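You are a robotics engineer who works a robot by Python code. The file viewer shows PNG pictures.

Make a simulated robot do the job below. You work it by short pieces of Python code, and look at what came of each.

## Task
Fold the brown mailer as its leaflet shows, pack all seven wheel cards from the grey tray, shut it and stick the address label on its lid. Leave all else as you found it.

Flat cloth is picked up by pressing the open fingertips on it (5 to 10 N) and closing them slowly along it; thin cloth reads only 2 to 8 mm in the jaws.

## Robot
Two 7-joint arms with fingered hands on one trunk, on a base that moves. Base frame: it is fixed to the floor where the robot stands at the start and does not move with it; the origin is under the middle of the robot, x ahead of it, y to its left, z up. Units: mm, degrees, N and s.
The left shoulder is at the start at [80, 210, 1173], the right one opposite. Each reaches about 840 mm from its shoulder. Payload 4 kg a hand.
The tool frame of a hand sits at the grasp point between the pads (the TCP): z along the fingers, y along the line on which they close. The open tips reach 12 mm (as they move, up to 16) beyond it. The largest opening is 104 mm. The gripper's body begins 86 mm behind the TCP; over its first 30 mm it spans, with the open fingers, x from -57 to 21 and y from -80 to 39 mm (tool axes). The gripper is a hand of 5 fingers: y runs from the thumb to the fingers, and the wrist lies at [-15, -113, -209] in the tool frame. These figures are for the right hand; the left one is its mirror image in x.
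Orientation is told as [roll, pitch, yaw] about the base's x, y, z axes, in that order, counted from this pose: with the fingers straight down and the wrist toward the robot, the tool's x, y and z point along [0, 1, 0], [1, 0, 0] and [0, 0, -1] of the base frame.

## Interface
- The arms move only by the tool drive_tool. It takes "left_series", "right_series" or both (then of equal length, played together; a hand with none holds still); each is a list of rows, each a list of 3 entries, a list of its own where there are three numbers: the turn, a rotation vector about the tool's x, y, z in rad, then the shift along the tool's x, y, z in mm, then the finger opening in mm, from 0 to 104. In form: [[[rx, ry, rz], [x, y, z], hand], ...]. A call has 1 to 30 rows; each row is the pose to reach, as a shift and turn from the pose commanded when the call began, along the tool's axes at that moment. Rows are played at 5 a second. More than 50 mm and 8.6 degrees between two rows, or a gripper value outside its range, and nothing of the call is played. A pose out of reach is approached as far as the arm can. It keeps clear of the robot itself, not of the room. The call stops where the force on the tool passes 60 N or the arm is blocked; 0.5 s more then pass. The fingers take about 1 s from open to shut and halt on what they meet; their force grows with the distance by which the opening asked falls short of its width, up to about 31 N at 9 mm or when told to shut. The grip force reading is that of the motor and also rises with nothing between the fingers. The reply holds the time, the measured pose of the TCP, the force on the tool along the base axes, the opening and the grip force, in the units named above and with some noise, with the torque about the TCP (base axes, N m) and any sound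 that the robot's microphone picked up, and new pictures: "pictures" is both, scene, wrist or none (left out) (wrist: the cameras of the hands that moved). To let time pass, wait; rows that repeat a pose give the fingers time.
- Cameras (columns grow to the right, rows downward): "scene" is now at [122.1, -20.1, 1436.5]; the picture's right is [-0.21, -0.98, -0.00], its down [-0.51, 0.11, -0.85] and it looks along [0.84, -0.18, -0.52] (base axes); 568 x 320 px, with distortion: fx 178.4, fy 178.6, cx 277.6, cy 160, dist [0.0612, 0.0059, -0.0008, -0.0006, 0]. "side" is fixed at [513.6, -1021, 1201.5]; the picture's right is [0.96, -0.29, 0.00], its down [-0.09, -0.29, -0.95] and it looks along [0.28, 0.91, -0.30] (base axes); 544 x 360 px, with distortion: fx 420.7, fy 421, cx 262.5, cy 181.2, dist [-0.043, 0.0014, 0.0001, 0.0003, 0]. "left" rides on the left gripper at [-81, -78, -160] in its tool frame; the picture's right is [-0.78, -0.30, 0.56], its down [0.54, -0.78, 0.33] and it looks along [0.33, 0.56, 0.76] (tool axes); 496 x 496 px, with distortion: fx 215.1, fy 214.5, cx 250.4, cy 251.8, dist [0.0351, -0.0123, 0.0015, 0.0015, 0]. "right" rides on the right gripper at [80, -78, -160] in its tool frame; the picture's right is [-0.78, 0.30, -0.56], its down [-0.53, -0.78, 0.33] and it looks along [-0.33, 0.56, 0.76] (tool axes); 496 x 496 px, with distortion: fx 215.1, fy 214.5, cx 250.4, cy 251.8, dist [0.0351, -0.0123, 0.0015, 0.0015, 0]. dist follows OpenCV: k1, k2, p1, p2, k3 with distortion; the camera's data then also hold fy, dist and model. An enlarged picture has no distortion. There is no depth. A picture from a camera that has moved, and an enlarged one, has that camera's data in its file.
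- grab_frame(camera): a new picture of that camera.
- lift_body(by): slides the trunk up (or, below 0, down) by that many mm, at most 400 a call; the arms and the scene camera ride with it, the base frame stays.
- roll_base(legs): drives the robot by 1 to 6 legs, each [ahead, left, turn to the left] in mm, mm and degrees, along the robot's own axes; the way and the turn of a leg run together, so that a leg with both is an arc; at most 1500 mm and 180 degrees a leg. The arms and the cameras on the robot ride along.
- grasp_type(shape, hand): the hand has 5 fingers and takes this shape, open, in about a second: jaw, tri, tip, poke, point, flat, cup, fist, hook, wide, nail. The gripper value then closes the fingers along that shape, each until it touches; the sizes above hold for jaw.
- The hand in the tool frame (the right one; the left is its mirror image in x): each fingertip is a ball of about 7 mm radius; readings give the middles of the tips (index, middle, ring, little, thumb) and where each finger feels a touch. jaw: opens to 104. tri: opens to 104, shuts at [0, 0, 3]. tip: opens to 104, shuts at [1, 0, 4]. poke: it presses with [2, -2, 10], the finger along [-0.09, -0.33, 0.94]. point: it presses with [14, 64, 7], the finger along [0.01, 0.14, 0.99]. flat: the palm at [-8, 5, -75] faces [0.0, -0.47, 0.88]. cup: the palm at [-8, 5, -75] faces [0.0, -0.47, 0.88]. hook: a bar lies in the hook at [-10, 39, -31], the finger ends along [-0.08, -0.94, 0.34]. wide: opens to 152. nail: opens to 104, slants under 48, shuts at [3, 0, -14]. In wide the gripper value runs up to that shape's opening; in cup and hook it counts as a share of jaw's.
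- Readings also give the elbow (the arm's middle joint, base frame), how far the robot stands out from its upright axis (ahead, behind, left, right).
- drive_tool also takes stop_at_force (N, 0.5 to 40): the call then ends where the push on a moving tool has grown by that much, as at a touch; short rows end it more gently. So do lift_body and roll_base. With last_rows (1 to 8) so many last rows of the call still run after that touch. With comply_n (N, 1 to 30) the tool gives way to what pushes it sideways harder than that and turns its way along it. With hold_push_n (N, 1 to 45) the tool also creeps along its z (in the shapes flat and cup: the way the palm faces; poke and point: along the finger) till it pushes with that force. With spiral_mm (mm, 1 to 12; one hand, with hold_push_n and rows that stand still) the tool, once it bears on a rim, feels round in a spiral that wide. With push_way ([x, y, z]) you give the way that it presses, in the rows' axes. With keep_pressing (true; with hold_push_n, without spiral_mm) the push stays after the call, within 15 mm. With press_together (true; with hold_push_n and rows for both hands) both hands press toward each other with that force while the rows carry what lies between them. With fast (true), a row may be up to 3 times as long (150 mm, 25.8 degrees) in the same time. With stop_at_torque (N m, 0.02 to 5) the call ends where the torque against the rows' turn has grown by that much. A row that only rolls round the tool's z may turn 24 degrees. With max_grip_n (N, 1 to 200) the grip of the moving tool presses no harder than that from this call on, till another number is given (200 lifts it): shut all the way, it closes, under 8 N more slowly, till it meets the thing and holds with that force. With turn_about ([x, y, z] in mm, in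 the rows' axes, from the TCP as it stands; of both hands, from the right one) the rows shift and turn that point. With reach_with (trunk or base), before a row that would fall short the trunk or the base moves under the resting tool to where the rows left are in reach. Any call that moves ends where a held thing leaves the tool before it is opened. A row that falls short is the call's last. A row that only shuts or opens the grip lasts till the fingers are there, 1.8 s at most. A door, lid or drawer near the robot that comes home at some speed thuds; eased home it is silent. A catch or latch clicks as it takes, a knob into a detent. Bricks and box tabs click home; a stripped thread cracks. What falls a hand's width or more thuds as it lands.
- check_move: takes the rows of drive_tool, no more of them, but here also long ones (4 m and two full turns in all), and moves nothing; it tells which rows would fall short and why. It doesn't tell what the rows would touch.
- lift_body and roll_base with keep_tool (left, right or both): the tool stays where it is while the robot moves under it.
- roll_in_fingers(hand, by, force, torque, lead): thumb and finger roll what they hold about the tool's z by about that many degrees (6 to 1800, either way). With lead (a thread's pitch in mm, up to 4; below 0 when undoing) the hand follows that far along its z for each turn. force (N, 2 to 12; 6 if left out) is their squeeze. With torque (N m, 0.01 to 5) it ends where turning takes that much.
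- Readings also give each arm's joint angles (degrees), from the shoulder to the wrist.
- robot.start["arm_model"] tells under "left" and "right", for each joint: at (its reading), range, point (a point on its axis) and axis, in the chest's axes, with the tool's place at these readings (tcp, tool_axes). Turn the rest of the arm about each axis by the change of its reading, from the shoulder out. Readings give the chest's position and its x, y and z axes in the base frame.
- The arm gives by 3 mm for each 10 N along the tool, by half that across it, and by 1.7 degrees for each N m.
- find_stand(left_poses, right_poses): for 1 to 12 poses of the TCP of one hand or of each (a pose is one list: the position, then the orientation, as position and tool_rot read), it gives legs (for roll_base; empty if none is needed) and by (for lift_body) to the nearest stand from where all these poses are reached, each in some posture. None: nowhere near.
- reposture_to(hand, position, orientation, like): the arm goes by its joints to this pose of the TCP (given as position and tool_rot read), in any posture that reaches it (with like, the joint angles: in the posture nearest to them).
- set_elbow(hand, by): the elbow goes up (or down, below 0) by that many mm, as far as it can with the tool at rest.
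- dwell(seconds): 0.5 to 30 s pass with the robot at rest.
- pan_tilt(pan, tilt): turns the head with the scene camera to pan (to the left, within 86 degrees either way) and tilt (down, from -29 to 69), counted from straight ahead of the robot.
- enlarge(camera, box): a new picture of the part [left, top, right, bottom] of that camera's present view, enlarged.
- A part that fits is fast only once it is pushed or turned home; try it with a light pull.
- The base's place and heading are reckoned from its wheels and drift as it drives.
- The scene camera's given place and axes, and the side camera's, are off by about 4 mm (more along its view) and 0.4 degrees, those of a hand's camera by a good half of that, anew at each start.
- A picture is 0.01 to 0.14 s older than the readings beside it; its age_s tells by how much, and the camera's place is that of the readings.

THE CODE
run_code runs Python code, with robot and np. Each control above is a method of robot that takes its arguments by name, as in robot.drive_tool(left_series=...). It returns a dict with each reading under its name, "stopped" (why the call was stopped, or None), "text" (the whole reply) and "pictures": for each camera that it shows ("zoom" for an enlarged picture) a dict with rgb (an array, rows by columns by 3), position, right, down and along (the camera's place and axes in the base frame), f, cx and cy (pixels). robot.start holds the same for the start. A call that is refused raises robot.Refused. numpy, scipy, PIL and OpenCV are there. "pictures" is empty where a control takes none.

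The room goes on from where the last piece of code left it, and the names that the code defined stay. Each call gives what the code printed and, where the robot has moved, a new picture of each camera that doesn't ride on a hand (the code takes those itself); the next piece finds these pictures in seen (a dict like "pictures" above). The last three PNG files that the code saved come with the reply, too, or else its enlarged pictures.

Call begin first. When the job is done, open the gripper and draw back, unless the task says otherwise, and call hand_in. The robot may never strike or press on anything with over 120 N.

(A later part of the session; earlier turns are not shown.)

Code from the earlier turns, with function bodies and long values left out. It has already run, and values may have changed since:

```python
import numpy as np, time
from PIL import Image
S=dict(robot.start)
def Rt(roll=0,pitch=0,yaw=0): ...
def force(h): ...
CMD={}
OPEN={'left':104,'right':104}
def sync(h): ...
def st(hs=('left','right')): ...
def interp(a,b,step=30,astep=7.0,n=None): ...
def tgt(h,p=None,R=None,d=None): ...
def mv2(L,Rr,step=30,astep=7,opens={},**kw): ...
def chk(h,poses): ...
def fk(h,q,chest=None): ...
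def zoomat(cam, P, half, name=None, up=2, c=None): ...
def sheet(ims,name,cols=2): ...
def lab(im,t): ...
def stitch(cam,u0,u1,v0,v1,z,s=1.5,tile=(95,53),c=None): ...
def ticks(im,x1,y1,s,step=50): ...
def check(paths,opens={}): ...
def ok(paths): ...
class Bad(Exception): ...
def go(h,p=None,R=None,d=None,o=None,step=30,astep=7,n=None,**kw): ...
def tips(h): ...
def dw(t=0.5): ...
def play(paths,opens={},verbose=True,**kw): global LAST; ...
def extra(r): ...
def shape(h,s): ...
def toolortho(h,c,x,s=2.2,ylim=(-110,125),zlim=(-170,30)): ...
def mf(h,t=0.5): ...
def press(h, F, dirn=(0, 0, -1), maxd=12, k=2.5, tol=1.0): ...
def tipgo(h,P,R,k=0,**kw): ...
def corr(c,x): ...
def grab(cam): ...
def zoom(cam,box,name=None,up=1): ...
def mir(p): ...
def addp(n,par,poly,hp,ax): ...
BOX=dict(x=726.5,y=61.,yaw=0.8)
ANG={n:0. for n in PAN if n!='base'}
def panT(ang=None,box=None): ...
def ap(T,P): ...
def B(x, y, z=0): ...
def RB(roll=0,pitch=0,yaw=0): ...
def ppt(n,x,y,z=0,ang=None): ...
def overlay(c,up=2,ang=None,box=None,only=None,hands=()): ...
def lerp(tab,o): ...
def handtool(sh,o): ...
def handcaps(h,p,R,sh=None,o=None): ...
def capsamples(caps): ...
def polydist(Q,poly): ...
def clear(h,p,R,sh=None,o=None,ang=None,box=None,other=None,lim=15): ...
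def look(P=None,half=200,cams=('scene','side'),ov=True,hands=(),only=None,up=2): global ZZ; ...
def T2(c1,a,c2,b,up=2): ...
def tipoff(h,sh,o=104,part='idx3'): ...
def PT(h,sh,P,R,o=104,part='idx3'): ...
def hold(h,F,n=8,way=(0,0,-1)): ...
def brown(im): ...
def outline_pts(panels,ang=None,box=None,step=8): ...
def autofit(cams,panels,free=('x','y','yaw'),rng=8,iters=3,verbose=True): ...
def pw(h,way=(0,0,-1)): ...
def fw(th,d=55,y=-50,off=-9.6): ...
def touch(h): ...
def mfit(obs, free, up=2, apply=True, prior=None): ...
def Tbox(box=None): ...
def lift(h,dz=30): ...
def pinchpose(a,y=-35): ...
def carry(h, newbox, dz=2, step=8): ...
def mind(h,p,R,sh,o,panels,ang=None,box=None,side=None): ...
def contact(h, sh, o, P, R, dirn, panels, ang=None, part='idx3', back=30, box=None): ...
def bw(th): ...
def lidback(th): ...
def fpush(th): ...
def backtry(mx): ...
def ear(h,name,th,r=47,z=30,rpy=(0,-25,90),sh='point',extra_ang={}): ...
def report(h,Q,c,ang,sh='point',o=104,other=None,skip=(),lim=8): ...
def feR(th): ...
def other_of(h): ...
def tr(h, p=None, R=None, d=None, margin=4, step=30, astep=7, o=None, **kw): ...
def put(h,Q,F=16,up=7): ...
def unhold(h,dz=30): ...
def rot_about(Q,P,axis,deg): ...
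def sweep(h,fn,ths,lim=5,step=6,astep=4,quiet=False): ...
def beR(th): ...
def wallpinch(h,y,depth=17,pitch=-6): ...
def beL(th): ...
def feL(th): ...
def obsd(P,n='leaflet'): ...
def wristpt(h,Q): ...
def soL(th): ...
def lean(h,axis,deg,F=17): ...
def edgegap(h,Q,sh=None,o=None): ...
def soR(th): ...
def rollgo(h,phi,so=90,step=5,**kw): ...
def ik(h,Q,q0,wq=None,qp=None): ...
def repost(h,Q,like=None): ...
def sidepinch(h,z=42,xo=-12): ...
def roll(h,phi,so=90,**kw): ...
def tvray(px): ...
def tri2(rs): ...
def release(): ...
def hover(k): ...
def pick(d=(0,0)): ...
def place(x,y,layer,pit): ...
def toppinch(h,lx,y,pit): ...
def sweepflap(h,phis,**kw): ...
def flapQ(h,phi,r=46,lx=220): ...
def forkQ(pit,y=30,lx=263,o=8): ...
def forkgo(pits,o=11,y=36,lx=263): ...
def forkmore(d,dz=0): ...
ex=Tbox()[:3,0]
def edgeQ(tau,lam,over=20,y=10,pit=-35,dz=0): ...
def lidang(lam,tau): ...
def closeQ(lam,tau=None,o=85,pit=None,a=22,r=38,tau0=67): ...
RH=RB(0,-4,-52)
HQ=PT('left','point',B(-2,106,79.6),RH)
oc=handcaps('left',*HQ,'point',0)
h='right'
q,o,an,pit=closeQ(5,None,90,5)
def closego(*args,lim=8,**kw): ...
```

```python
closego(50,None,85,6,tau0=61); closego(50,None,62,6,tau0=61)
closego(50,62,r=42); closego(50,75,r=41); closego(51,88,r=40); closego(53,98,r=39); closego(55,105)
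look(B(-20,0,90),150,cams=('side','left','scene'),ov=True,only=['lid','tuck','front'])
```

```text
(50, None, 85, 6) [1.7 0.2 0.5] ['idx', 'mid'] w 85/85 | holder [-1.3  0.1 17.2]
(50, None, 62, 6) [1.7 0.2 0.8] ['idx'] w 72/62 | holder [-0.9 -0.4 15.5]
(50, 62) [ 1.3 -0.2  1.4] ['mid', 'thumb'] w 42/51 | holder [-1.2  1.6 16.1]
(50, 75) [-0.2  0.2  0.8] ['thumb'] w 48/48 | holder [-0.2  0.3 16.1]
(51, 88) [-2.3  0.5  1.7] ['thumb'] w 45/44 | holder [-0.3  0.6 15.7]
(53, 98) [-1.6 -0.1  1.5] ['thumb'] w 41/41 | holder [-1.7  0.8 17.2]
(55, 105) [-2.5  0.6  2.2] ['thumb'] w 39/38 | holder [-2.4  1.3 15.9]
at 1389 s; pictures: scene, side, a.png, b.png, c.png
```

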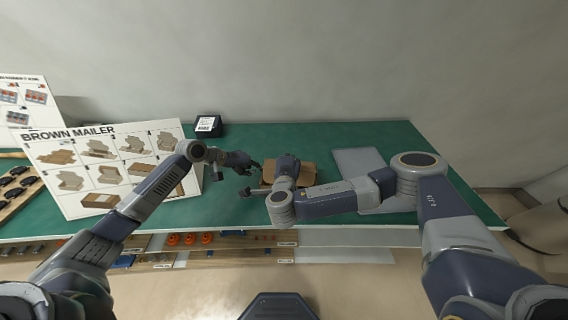

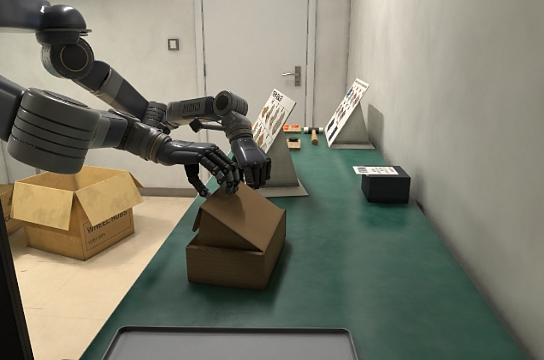

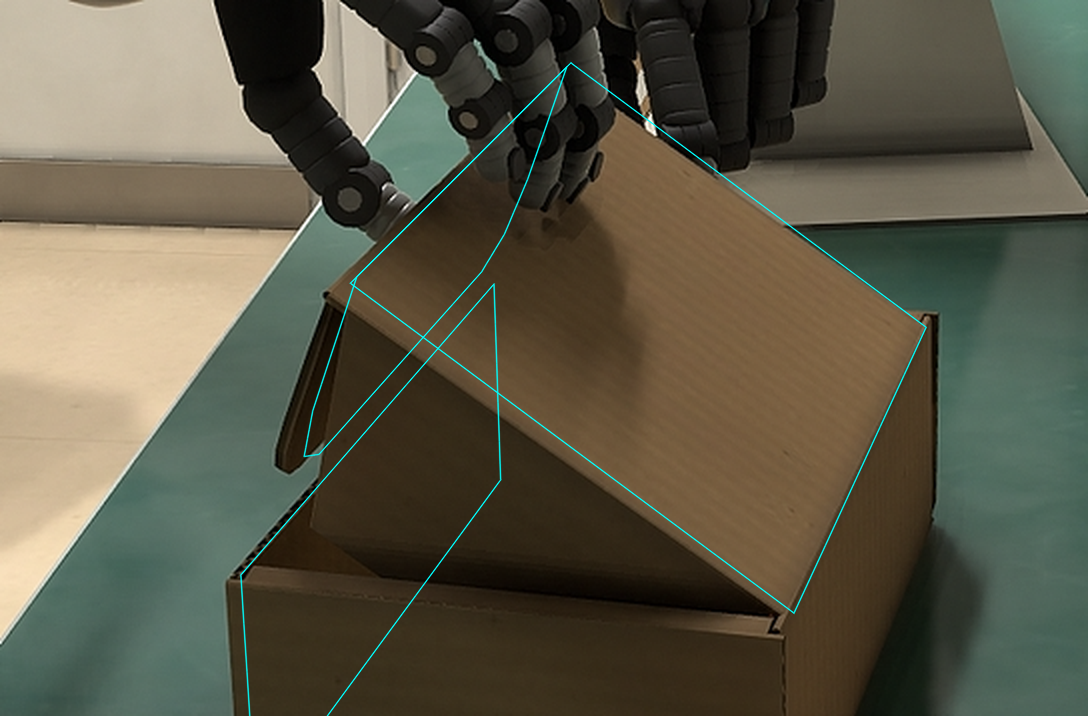

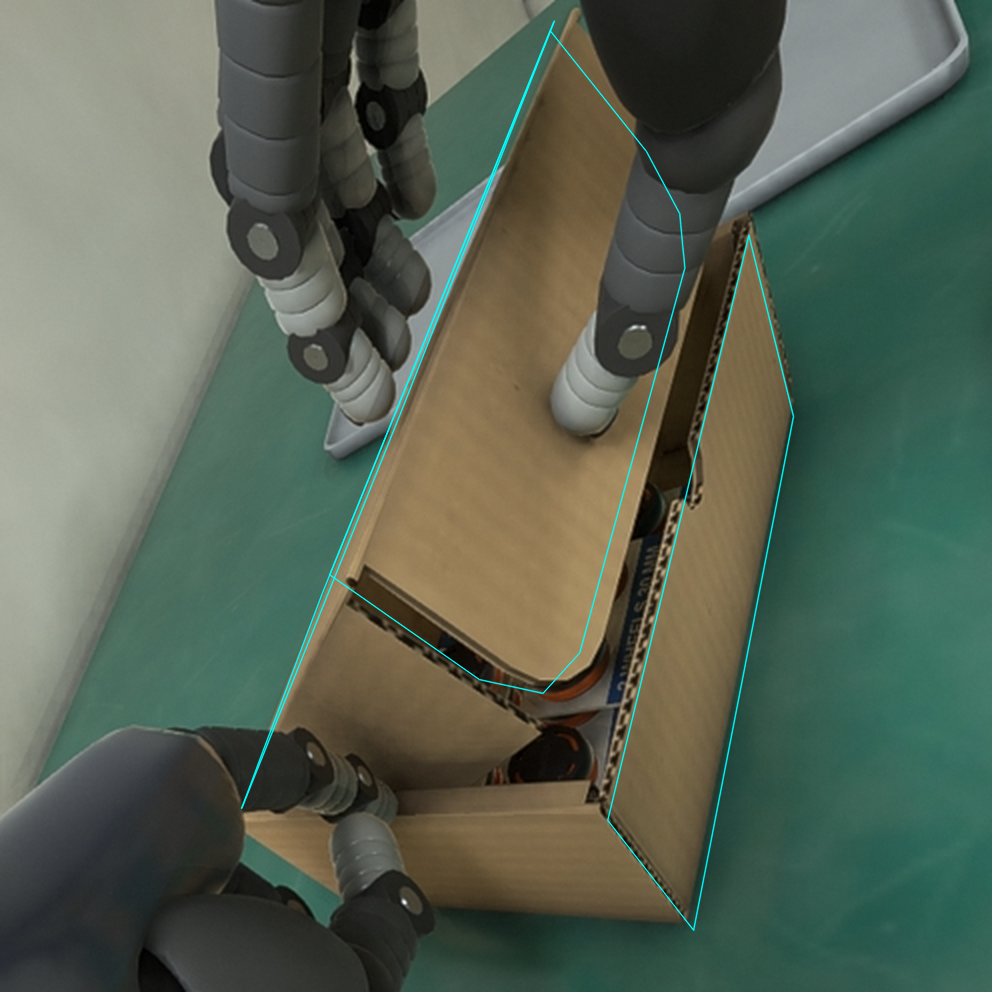

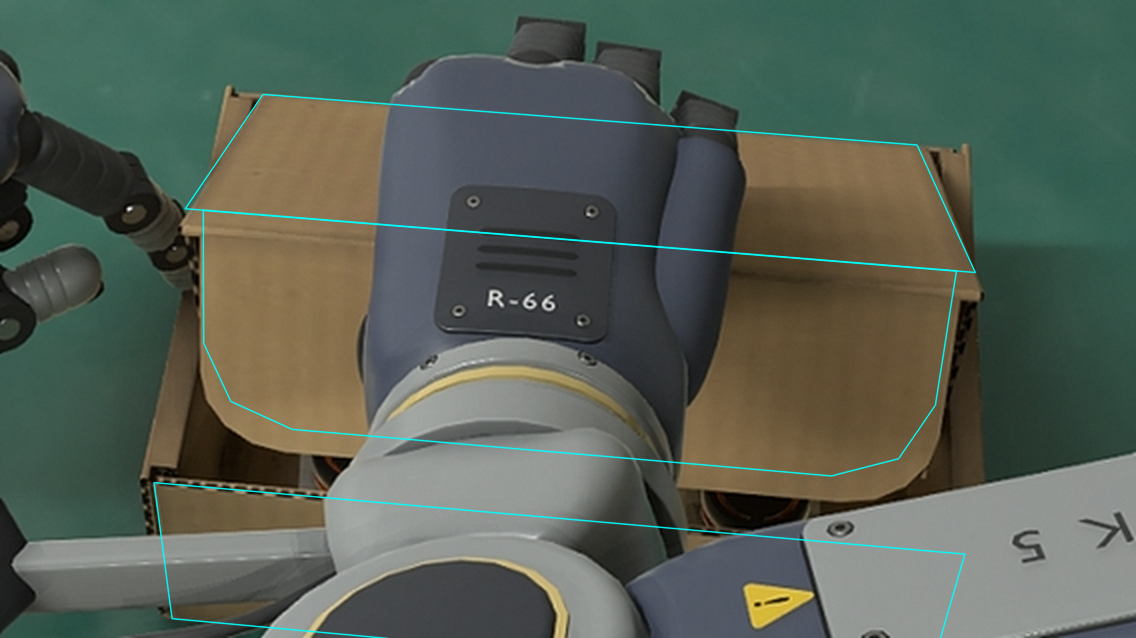

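```python
c=ZZ['scene']; s=ZZ['side']
obs=[(c,(183,225),'lid',(271,97.5,0)),(c,(980,289),'lid',(271,-97.5,0)),(c,(150,481),'front',(-136.5,105,0)),(c,(229,88),'soL',(70.5,177,0)),(c,(967,146),'soR',(70.5,-177,0)),
     (c,(296,451),'tuck',(334,69,-1.5)),(c,(858,500),'tuck',(334,-69,-1.5)),
     (s,(327,294),'lid',(271,-97.5,0)),(s,(276,464),'tuck',(327,-85,-1.5)),(s,(227,581),'soR',(-70.5,-177,-1.5)),(s,(785,637),'soR',(70.5,-177,-1.5)),(s,(236,574),'front',(-136.5,-105,0)),(s,(932,315),'back',(136.5,105,0))]
mfit(obs,['x','y','yaw','back','lid','tuck'],apply=False)
A2=dict(ANG);B2=dict(BOX)
mfit(obs,['x','y','yaw','back','lid','tuck'])
print('tip',np.linalg.inv(Tbox())@np.r_[ppt('tuck',334,0,-1.5,ANG),1], 'thumb',np.linalg.inv(panT()['tuck'])@np.r_[tips('right')[4],1],'idx',np.linalg.inv(panT()['lid'])@np.r_[tips('right')[0],1])
Image.fromarray(overlay(s,2,only=['lid','tuck','front'])).save('a.png')
AF=dict(ANG);BF=dict(BOX); ANG.update(A2); BOX.update(B2)
```

```text
fit {'x': 743.3, 'y': 8.5, 'yaw': -6.1, 'back': 89.6, 'lid': 56.8, 'tuck': 101.4} res [ 1.1 -0.2  1.4  0.2  2.9  0.1  1.1 -0.4 -1.1 -0.6 -0.   0.4 -5.   0.2  1.7  0.6  0.3 -0.5 -0.4 -1.  -1.3 -1.1  0.4  1.  -1.7  1.2]
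fit {'x': 743.3, 'y': 8.5, 'yaw': -6.1, 'back': 89.6, 'lid': 56.8, 'tuck': 101.4} res [ 1.1 -0.2  1.4  0.2  2.9  0.1  1.1 -0.4 -1.1 -0.6 -0.   0.4 -5.   0.2  1.7  0.6  0.3 -0.5 -0.4 -1.  -1.3 -1.1  0.4  1.  -1.7  1.2]
tip [-67.7   0.   84.1   1. ] thumb [306.1  21.8  -8.7   1. ] idx [247.9  27.9  -9.9   1. ]
at 1389 s; pictures: a.png
```

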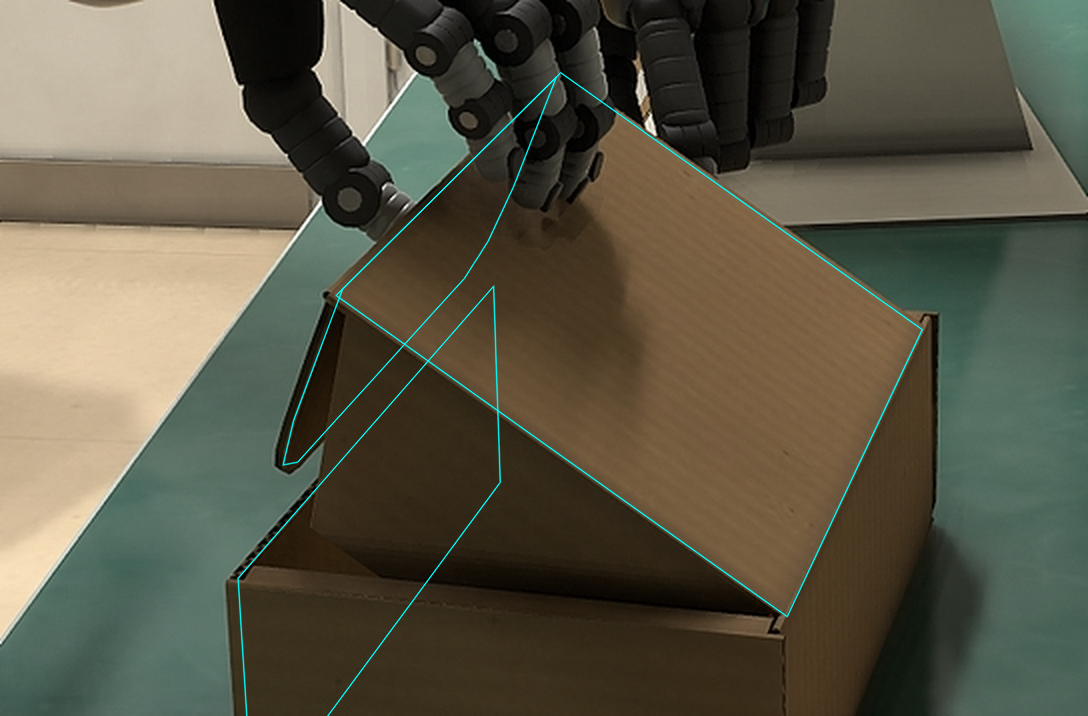

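```python
closego(56,109); closego(59,109)
look(B(-50,0,80),110,cams=('side','left','right'),ov=False)
```

```text
(56, 109) [-3.9 -0.7  1.3] ['thumb'] w 38/37 | holder [-0.5 -0.7 16. ]
(59, 109) [-4.1  0.4  1.6] ['thumb'] w 37/37 | holder [ 0.3 -0.7 16.1]
at 1390 s; pictures: scene, side, a.png, b.png, c.png
```

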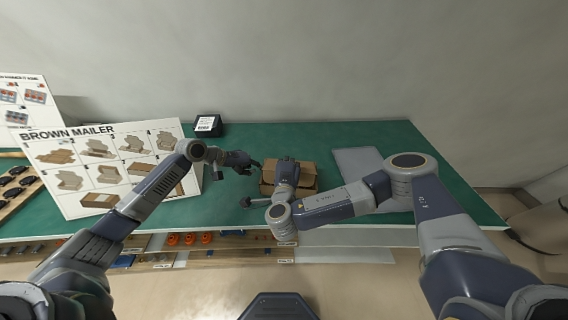

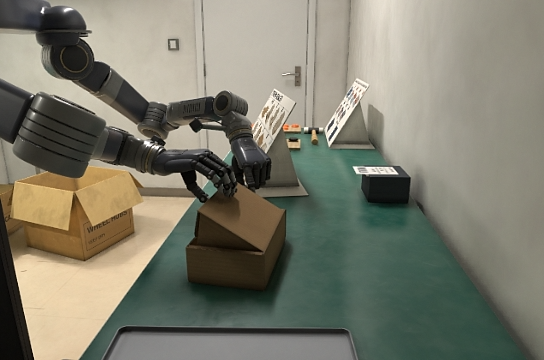

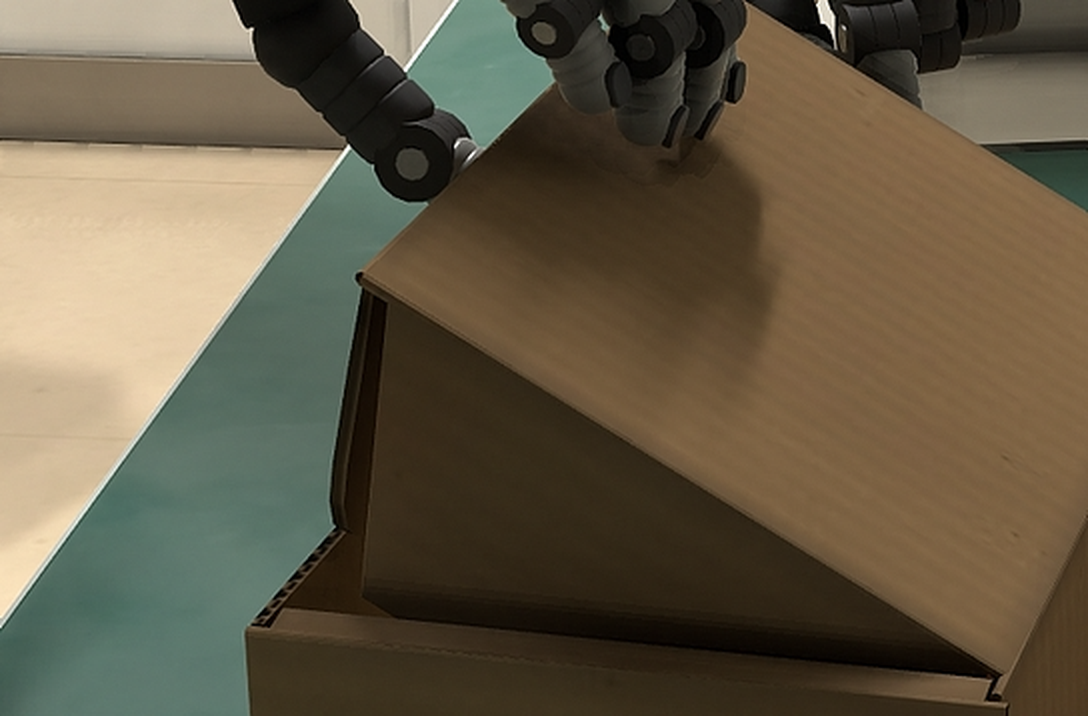

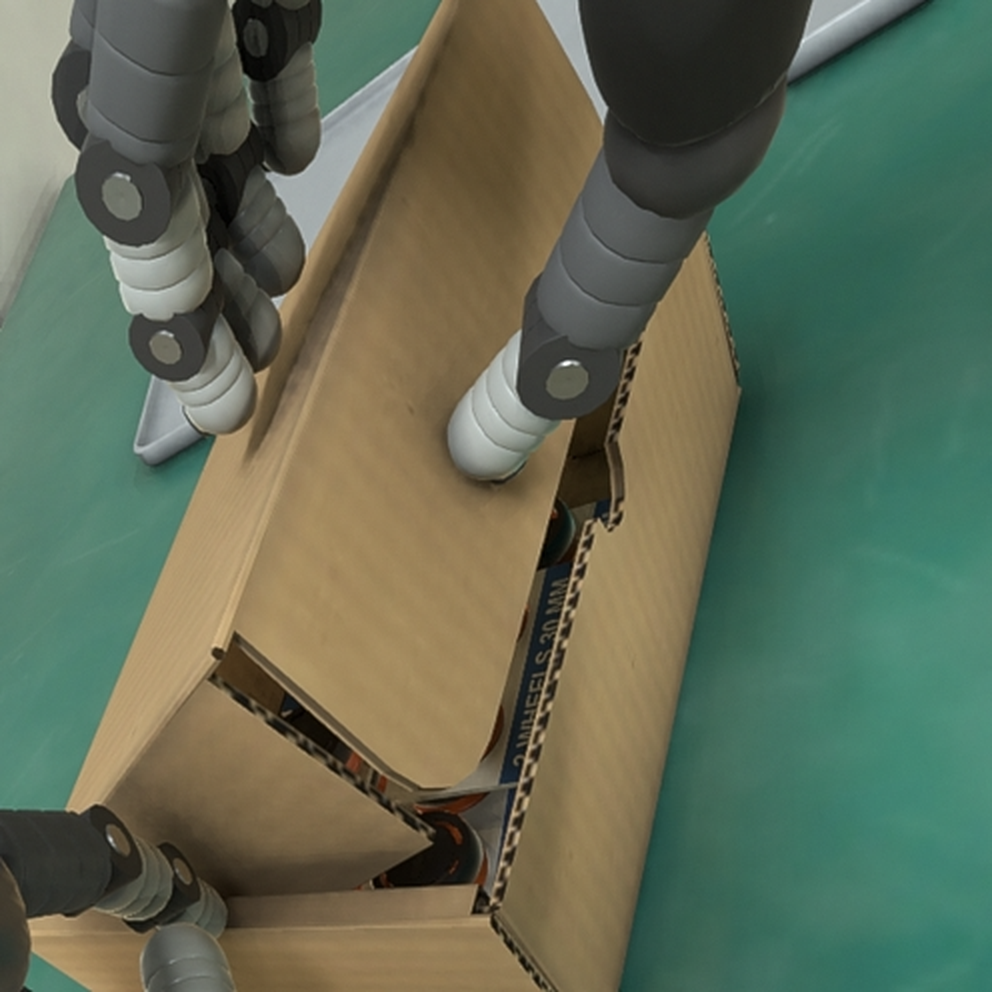

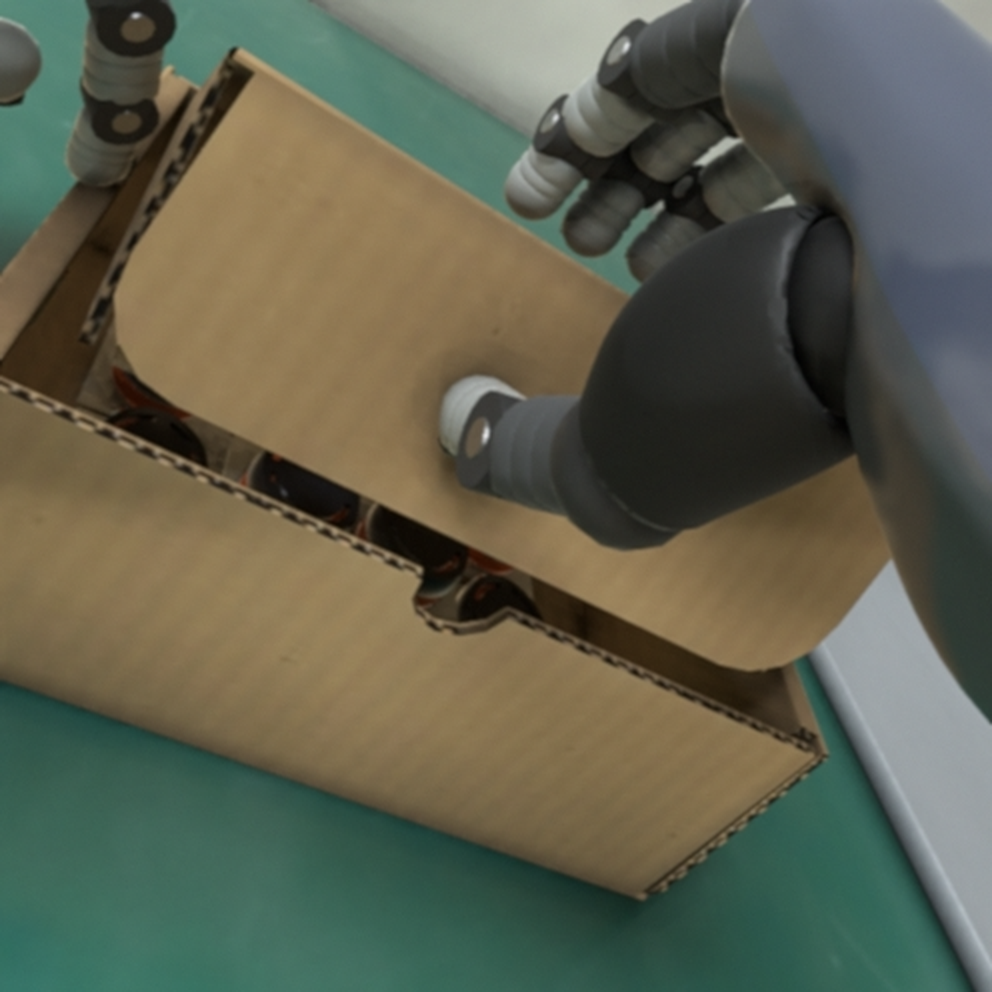

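```python
closego(62,109); closego(65,108.5); closego(67,108)
look(B(-50,0,80),110,cams=('side','left','right'),ov=False)
```

```text
(62, 109) [-3.5  0.6  1.2] ['thumb'] w 36/37 | holder [-0.9 -0.5 17.1]
(65, 108.5) [-2.9  0.3  1.9] ['thumb'] w 39/37 | holder [-0.6 -0.9 16.2]
(67, 108) [-2.9  0.2  2. ] ['thumb'] w 36/37 | holder [-0.5  0.5 15.9]
at 1393 s; pictures: scene, side, a.png, b.png, c.png
```

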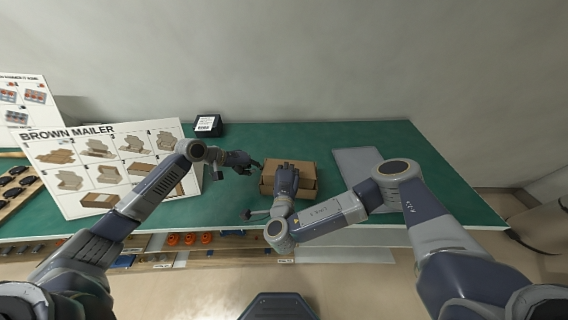

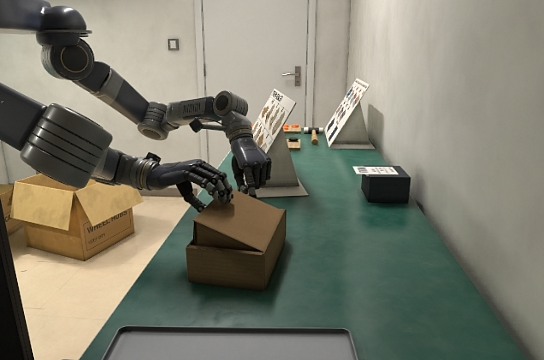

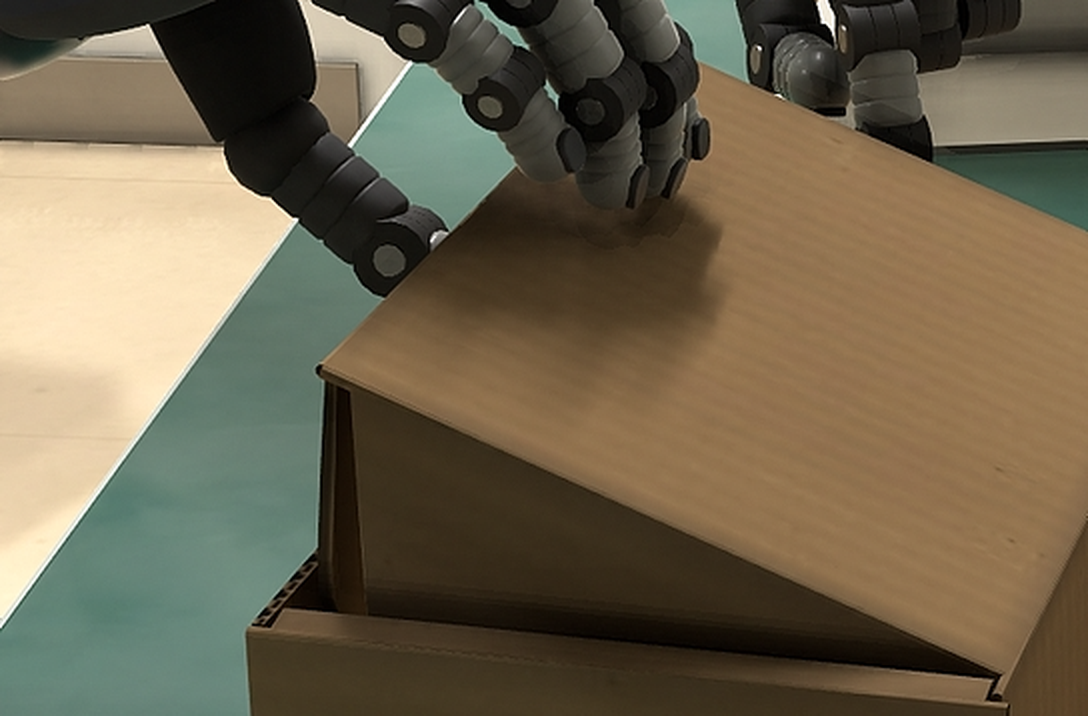

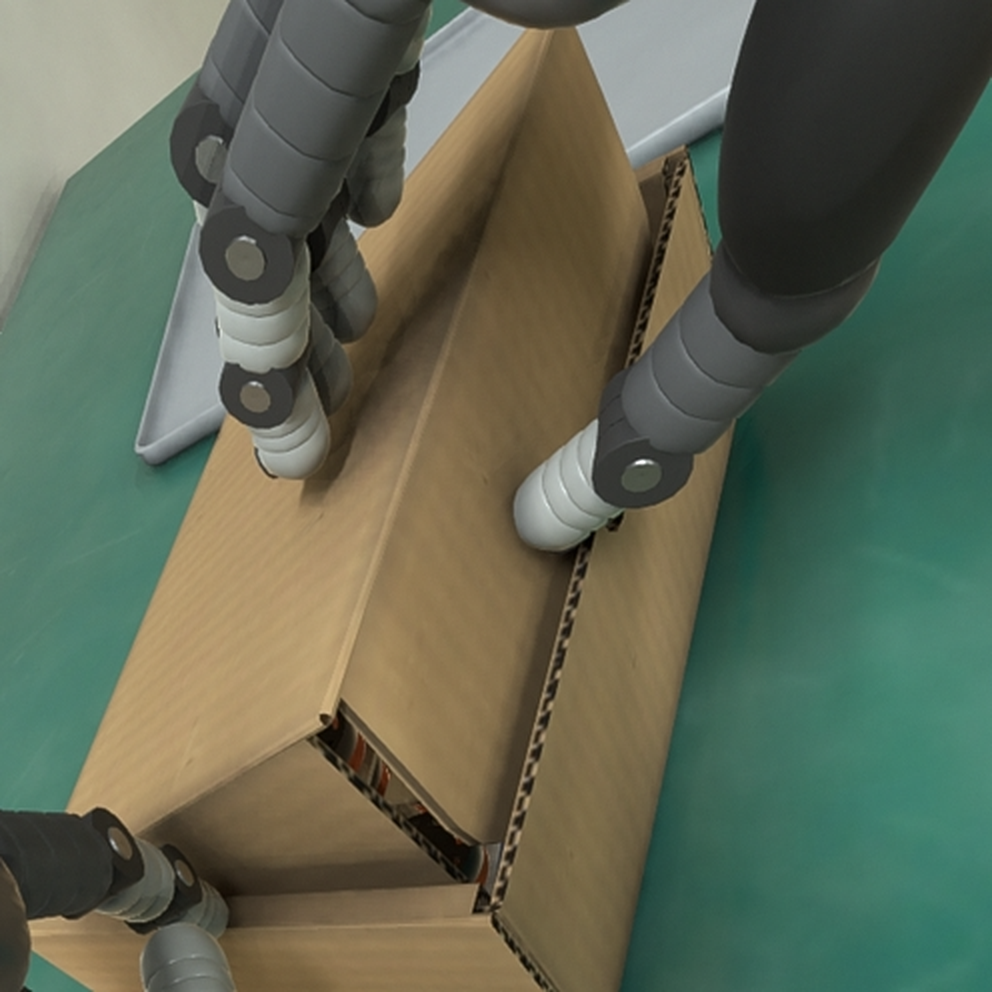

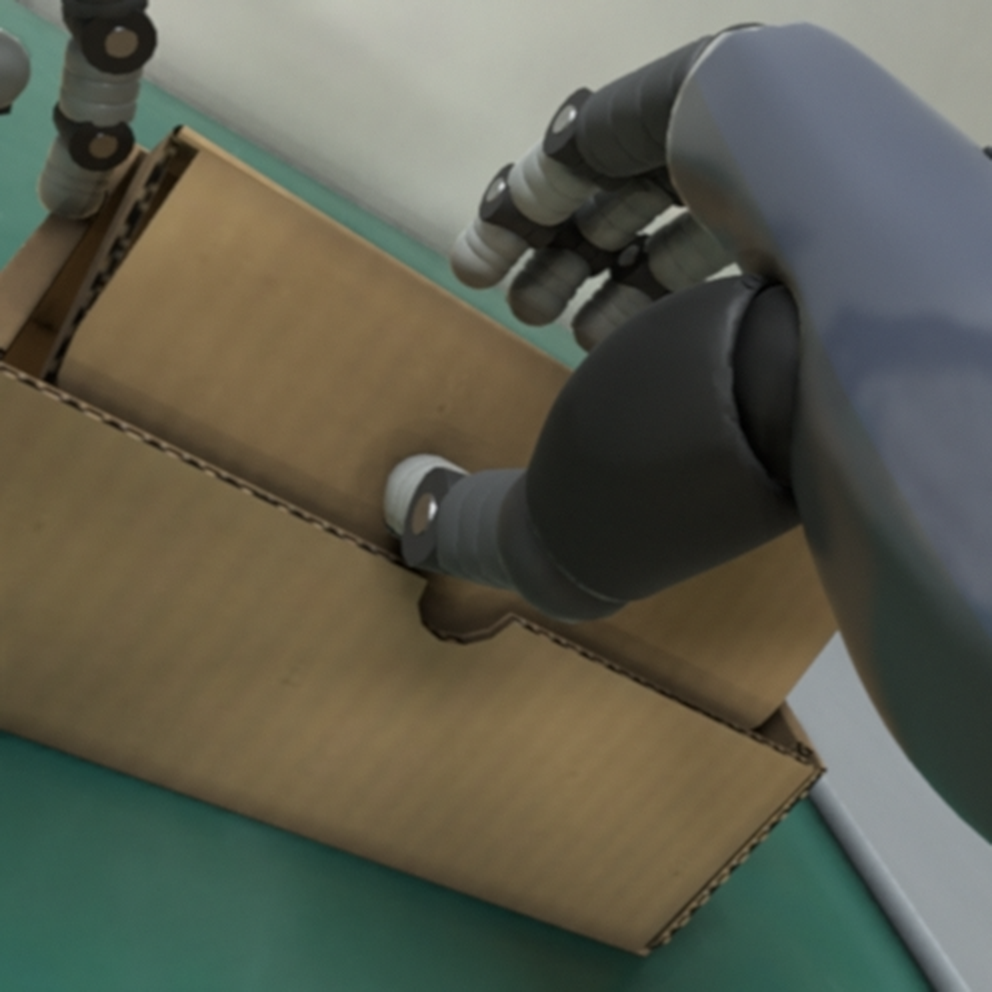

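```python
closego(68.5,None,50,-46); closego(70,None,64,-40); closego(75,None,72,-34); closego(80,None,78,-28); closego(85,None,80,-24,lim=10)
look(B(-30,0,70),130,cams=('side','left','right'),ov=False)
```

```text
(68.5, None, 50, -46) [ 1.6 -0.8  5.3] ['thumb'] w 47/50 | holder [-0.3 -0.1 16. ]
(70, None, 64, -40) [-0.4 -0.5  1.6] ['idx', 'mid'] w 68/64 | holder [-0.4 -0.2 15.8]
(75, None, 72, -34) [0.5 0.6 1.4] ['idx', 'mid'] w 74/72 | holder [ 0.6 -0.8 16.6]
(80, None, 78, -28) [2.3 0.2 1.4] ['idx', 'mid'] w 79/78 | holder [-0.8  0.3 15.7]
(85, None, 80, -24) [0.3 0.7 1.1] ['idx', 'mid'] w 81/80 | holder [-1.1  0.5 16.2]
at 1398 s; pictures: scene, side, a.png, b.png, c.png
```

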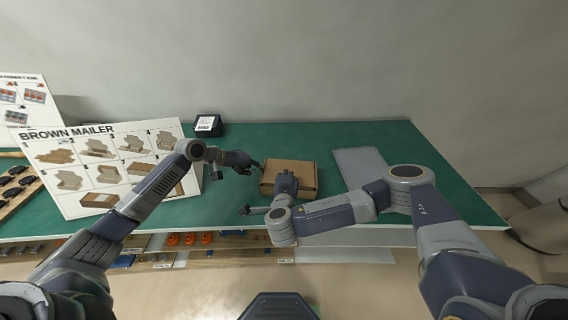

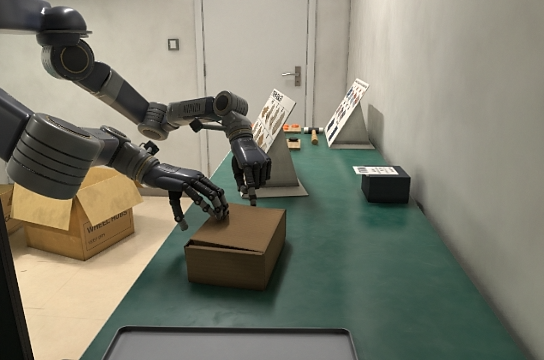

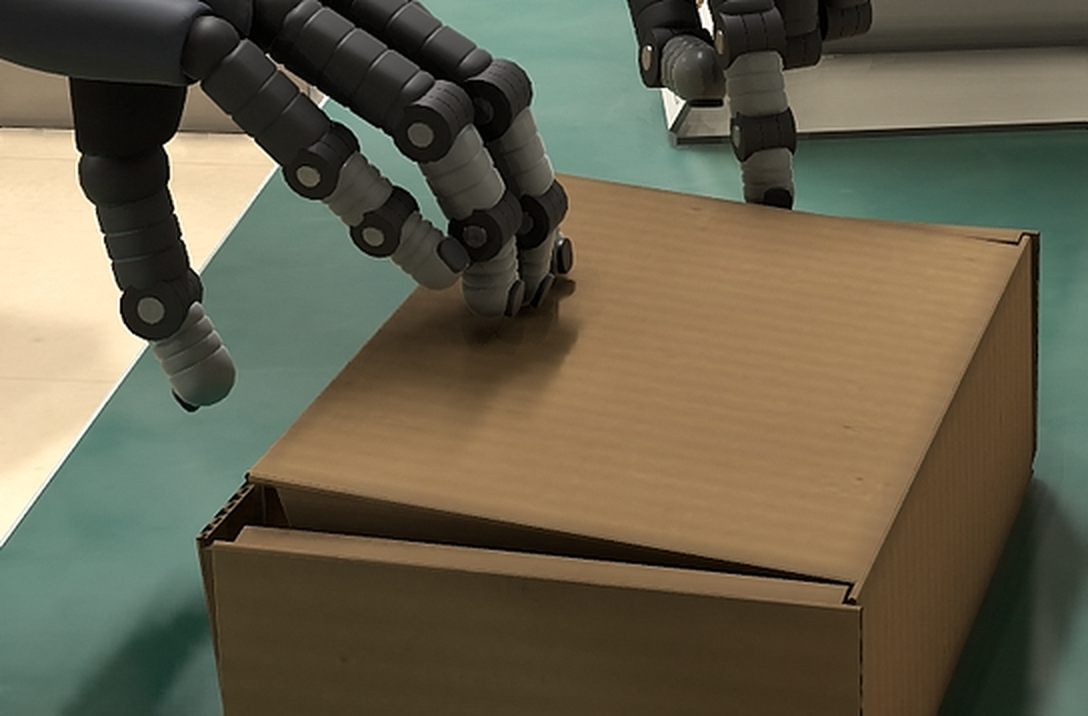

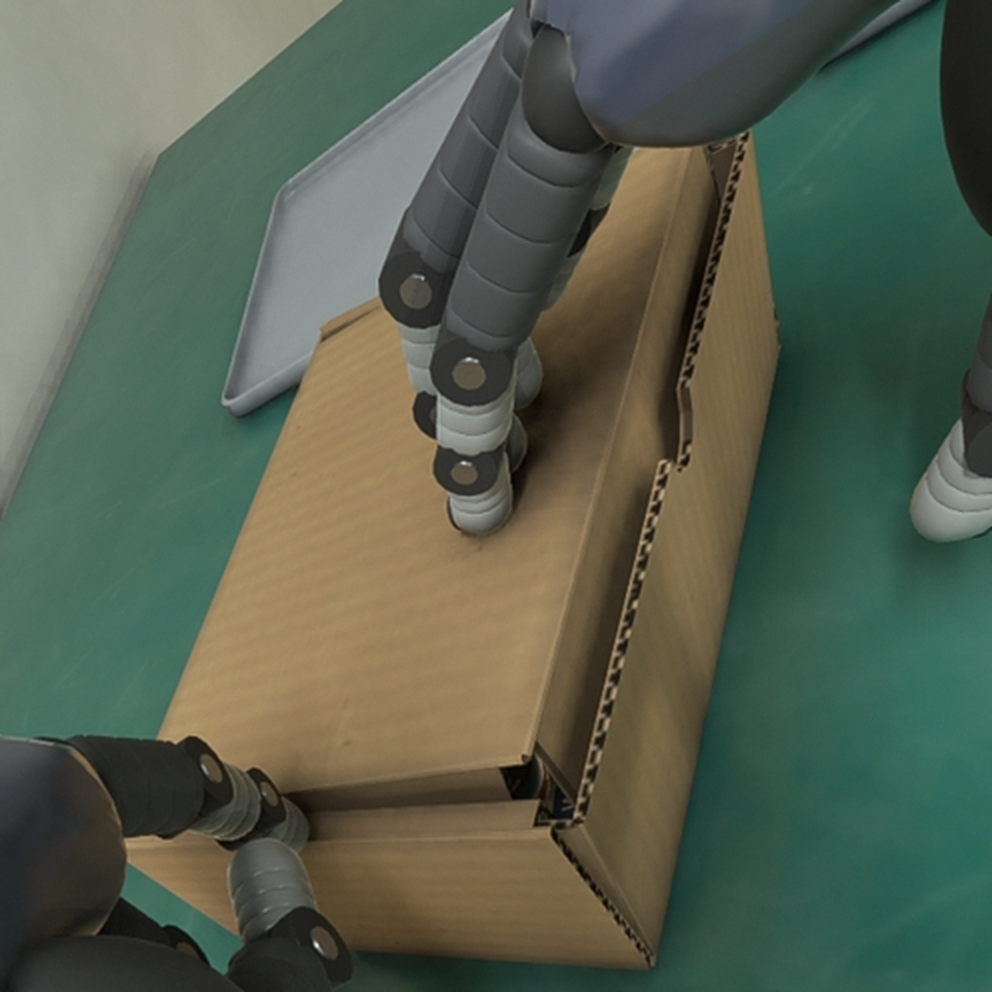

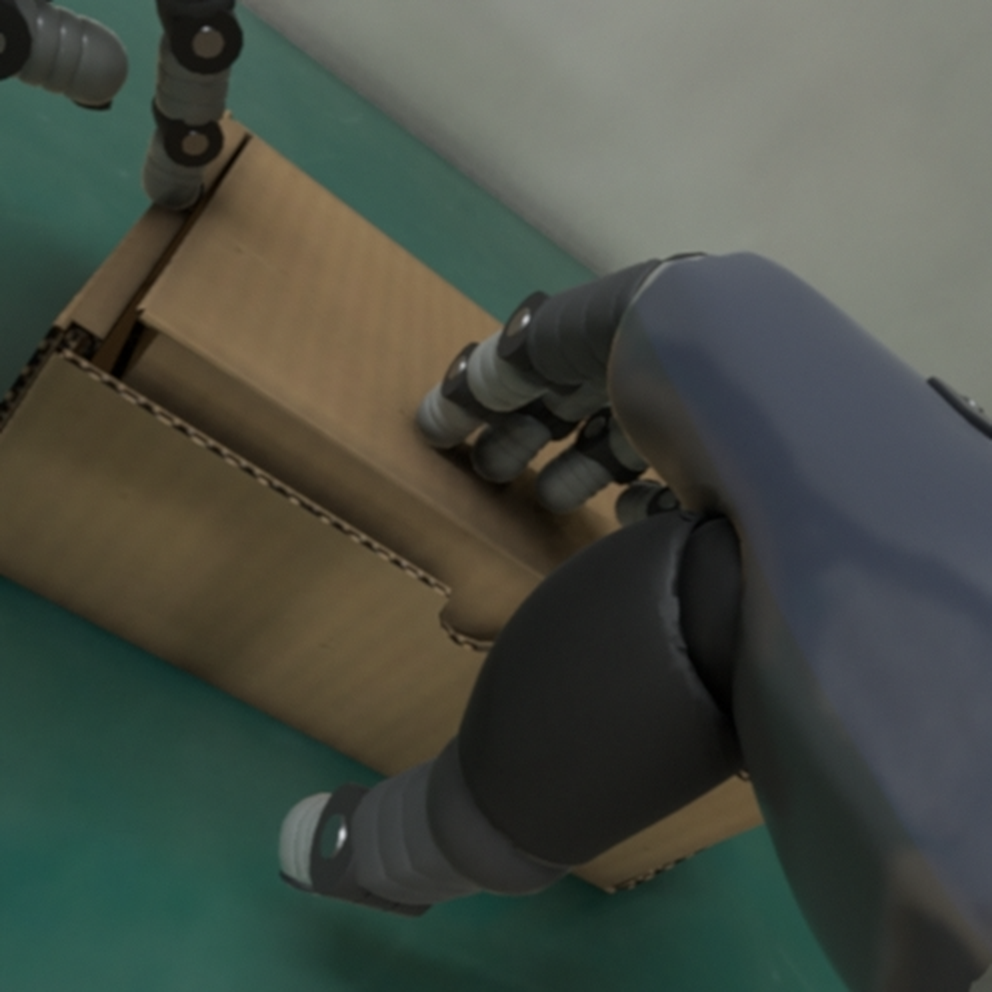

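```python
closego(88,None,80,-22,lim=10); closego(90,None,80,-20,lim=12); closego(91.5,None,80,-20,lim=14)
print(np.linalg.inv(Tbox())@np.r_[tips('right')[0],1])
look(B(-30,0,70),130,cams=('side','left'),ov=False)
```

```text
(88, None, 80, -22) [ 0.5 -0.3  1. ] ['mid'] w 79/80 | holder [-0.9 -0.  15.9]
(90, None, 80, -20) [ 0.4 -0.8  1.3] ['mid'] w 80/80 | holder [-1.2  0.8 16.8]
(91.5, None, 80, -20) [-0.1 -0.   2.9] ['mid'] w 79/80 | holder [-0.4  0.6 15.6]
[-41.1  25.4  73.    1. ]
at 1400 s; pictures: scene, side, a.png, b.png
```

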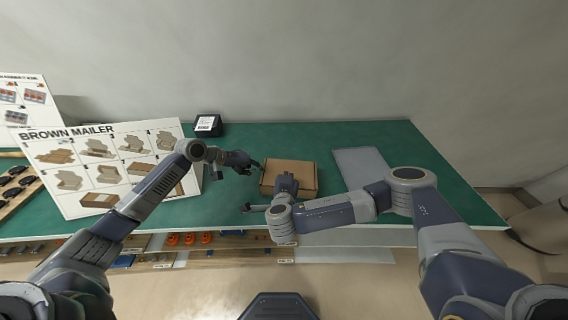

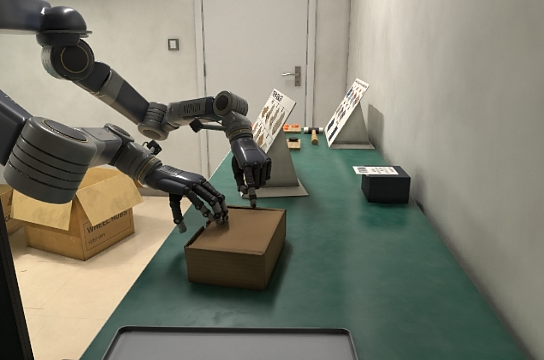

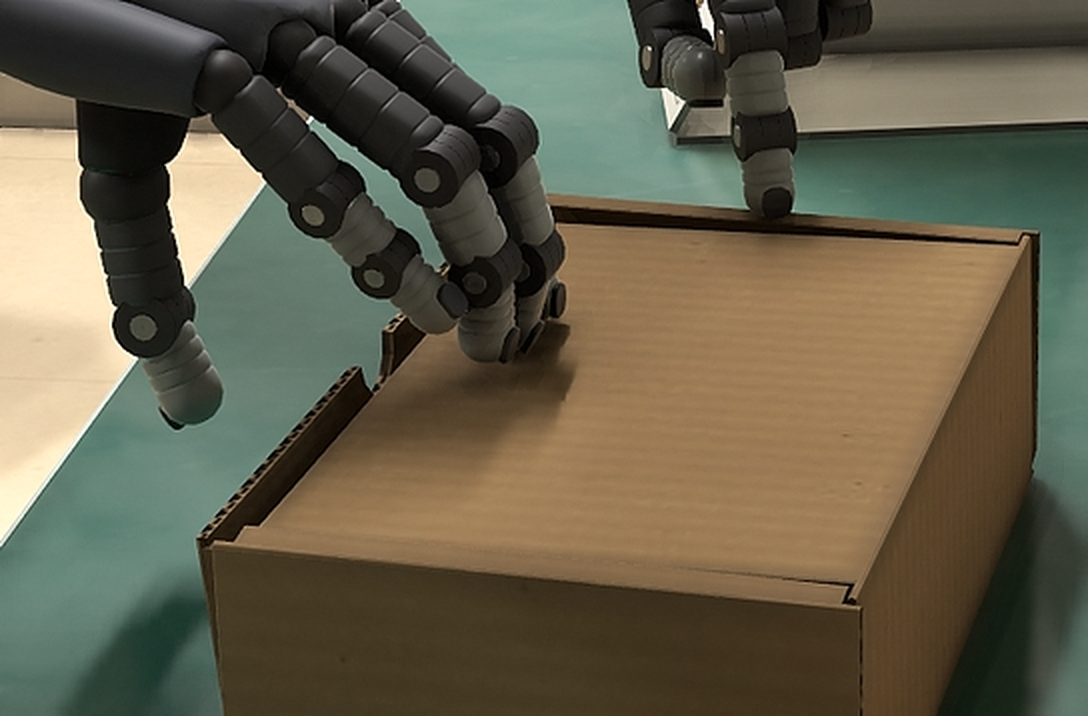

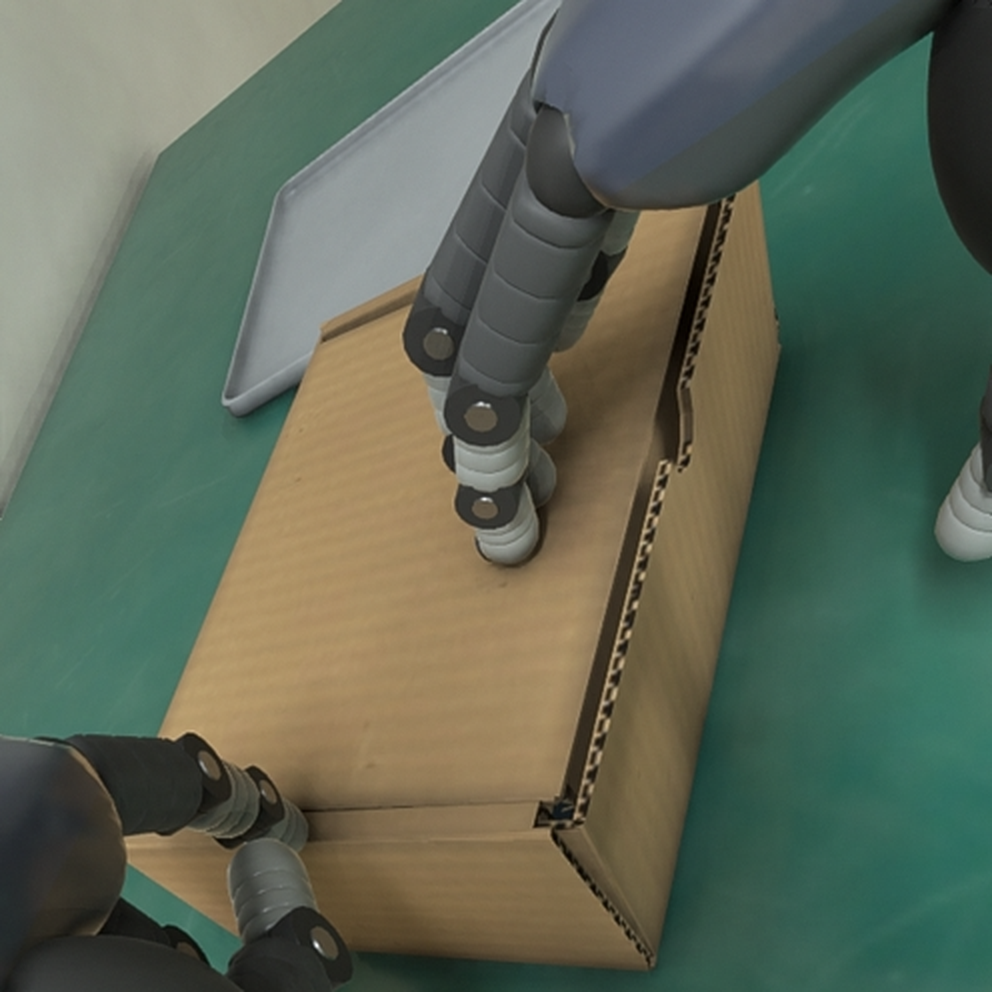

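```python
go('right',d=[0,0,6],step=1.5); print(force('right'),touch('right'))
go('right',d=[0,0,34],step=5); print(force('right'),touch('right'))
dw(3)
look(B(-30,0,70),130,cams=('side','left'),ov=False)
```

```text
[0.1 0.2 0.7] []
[ 0.   0.  -0.4] []
at 1407 s; pictures: scene, side, a.png, b.png
```

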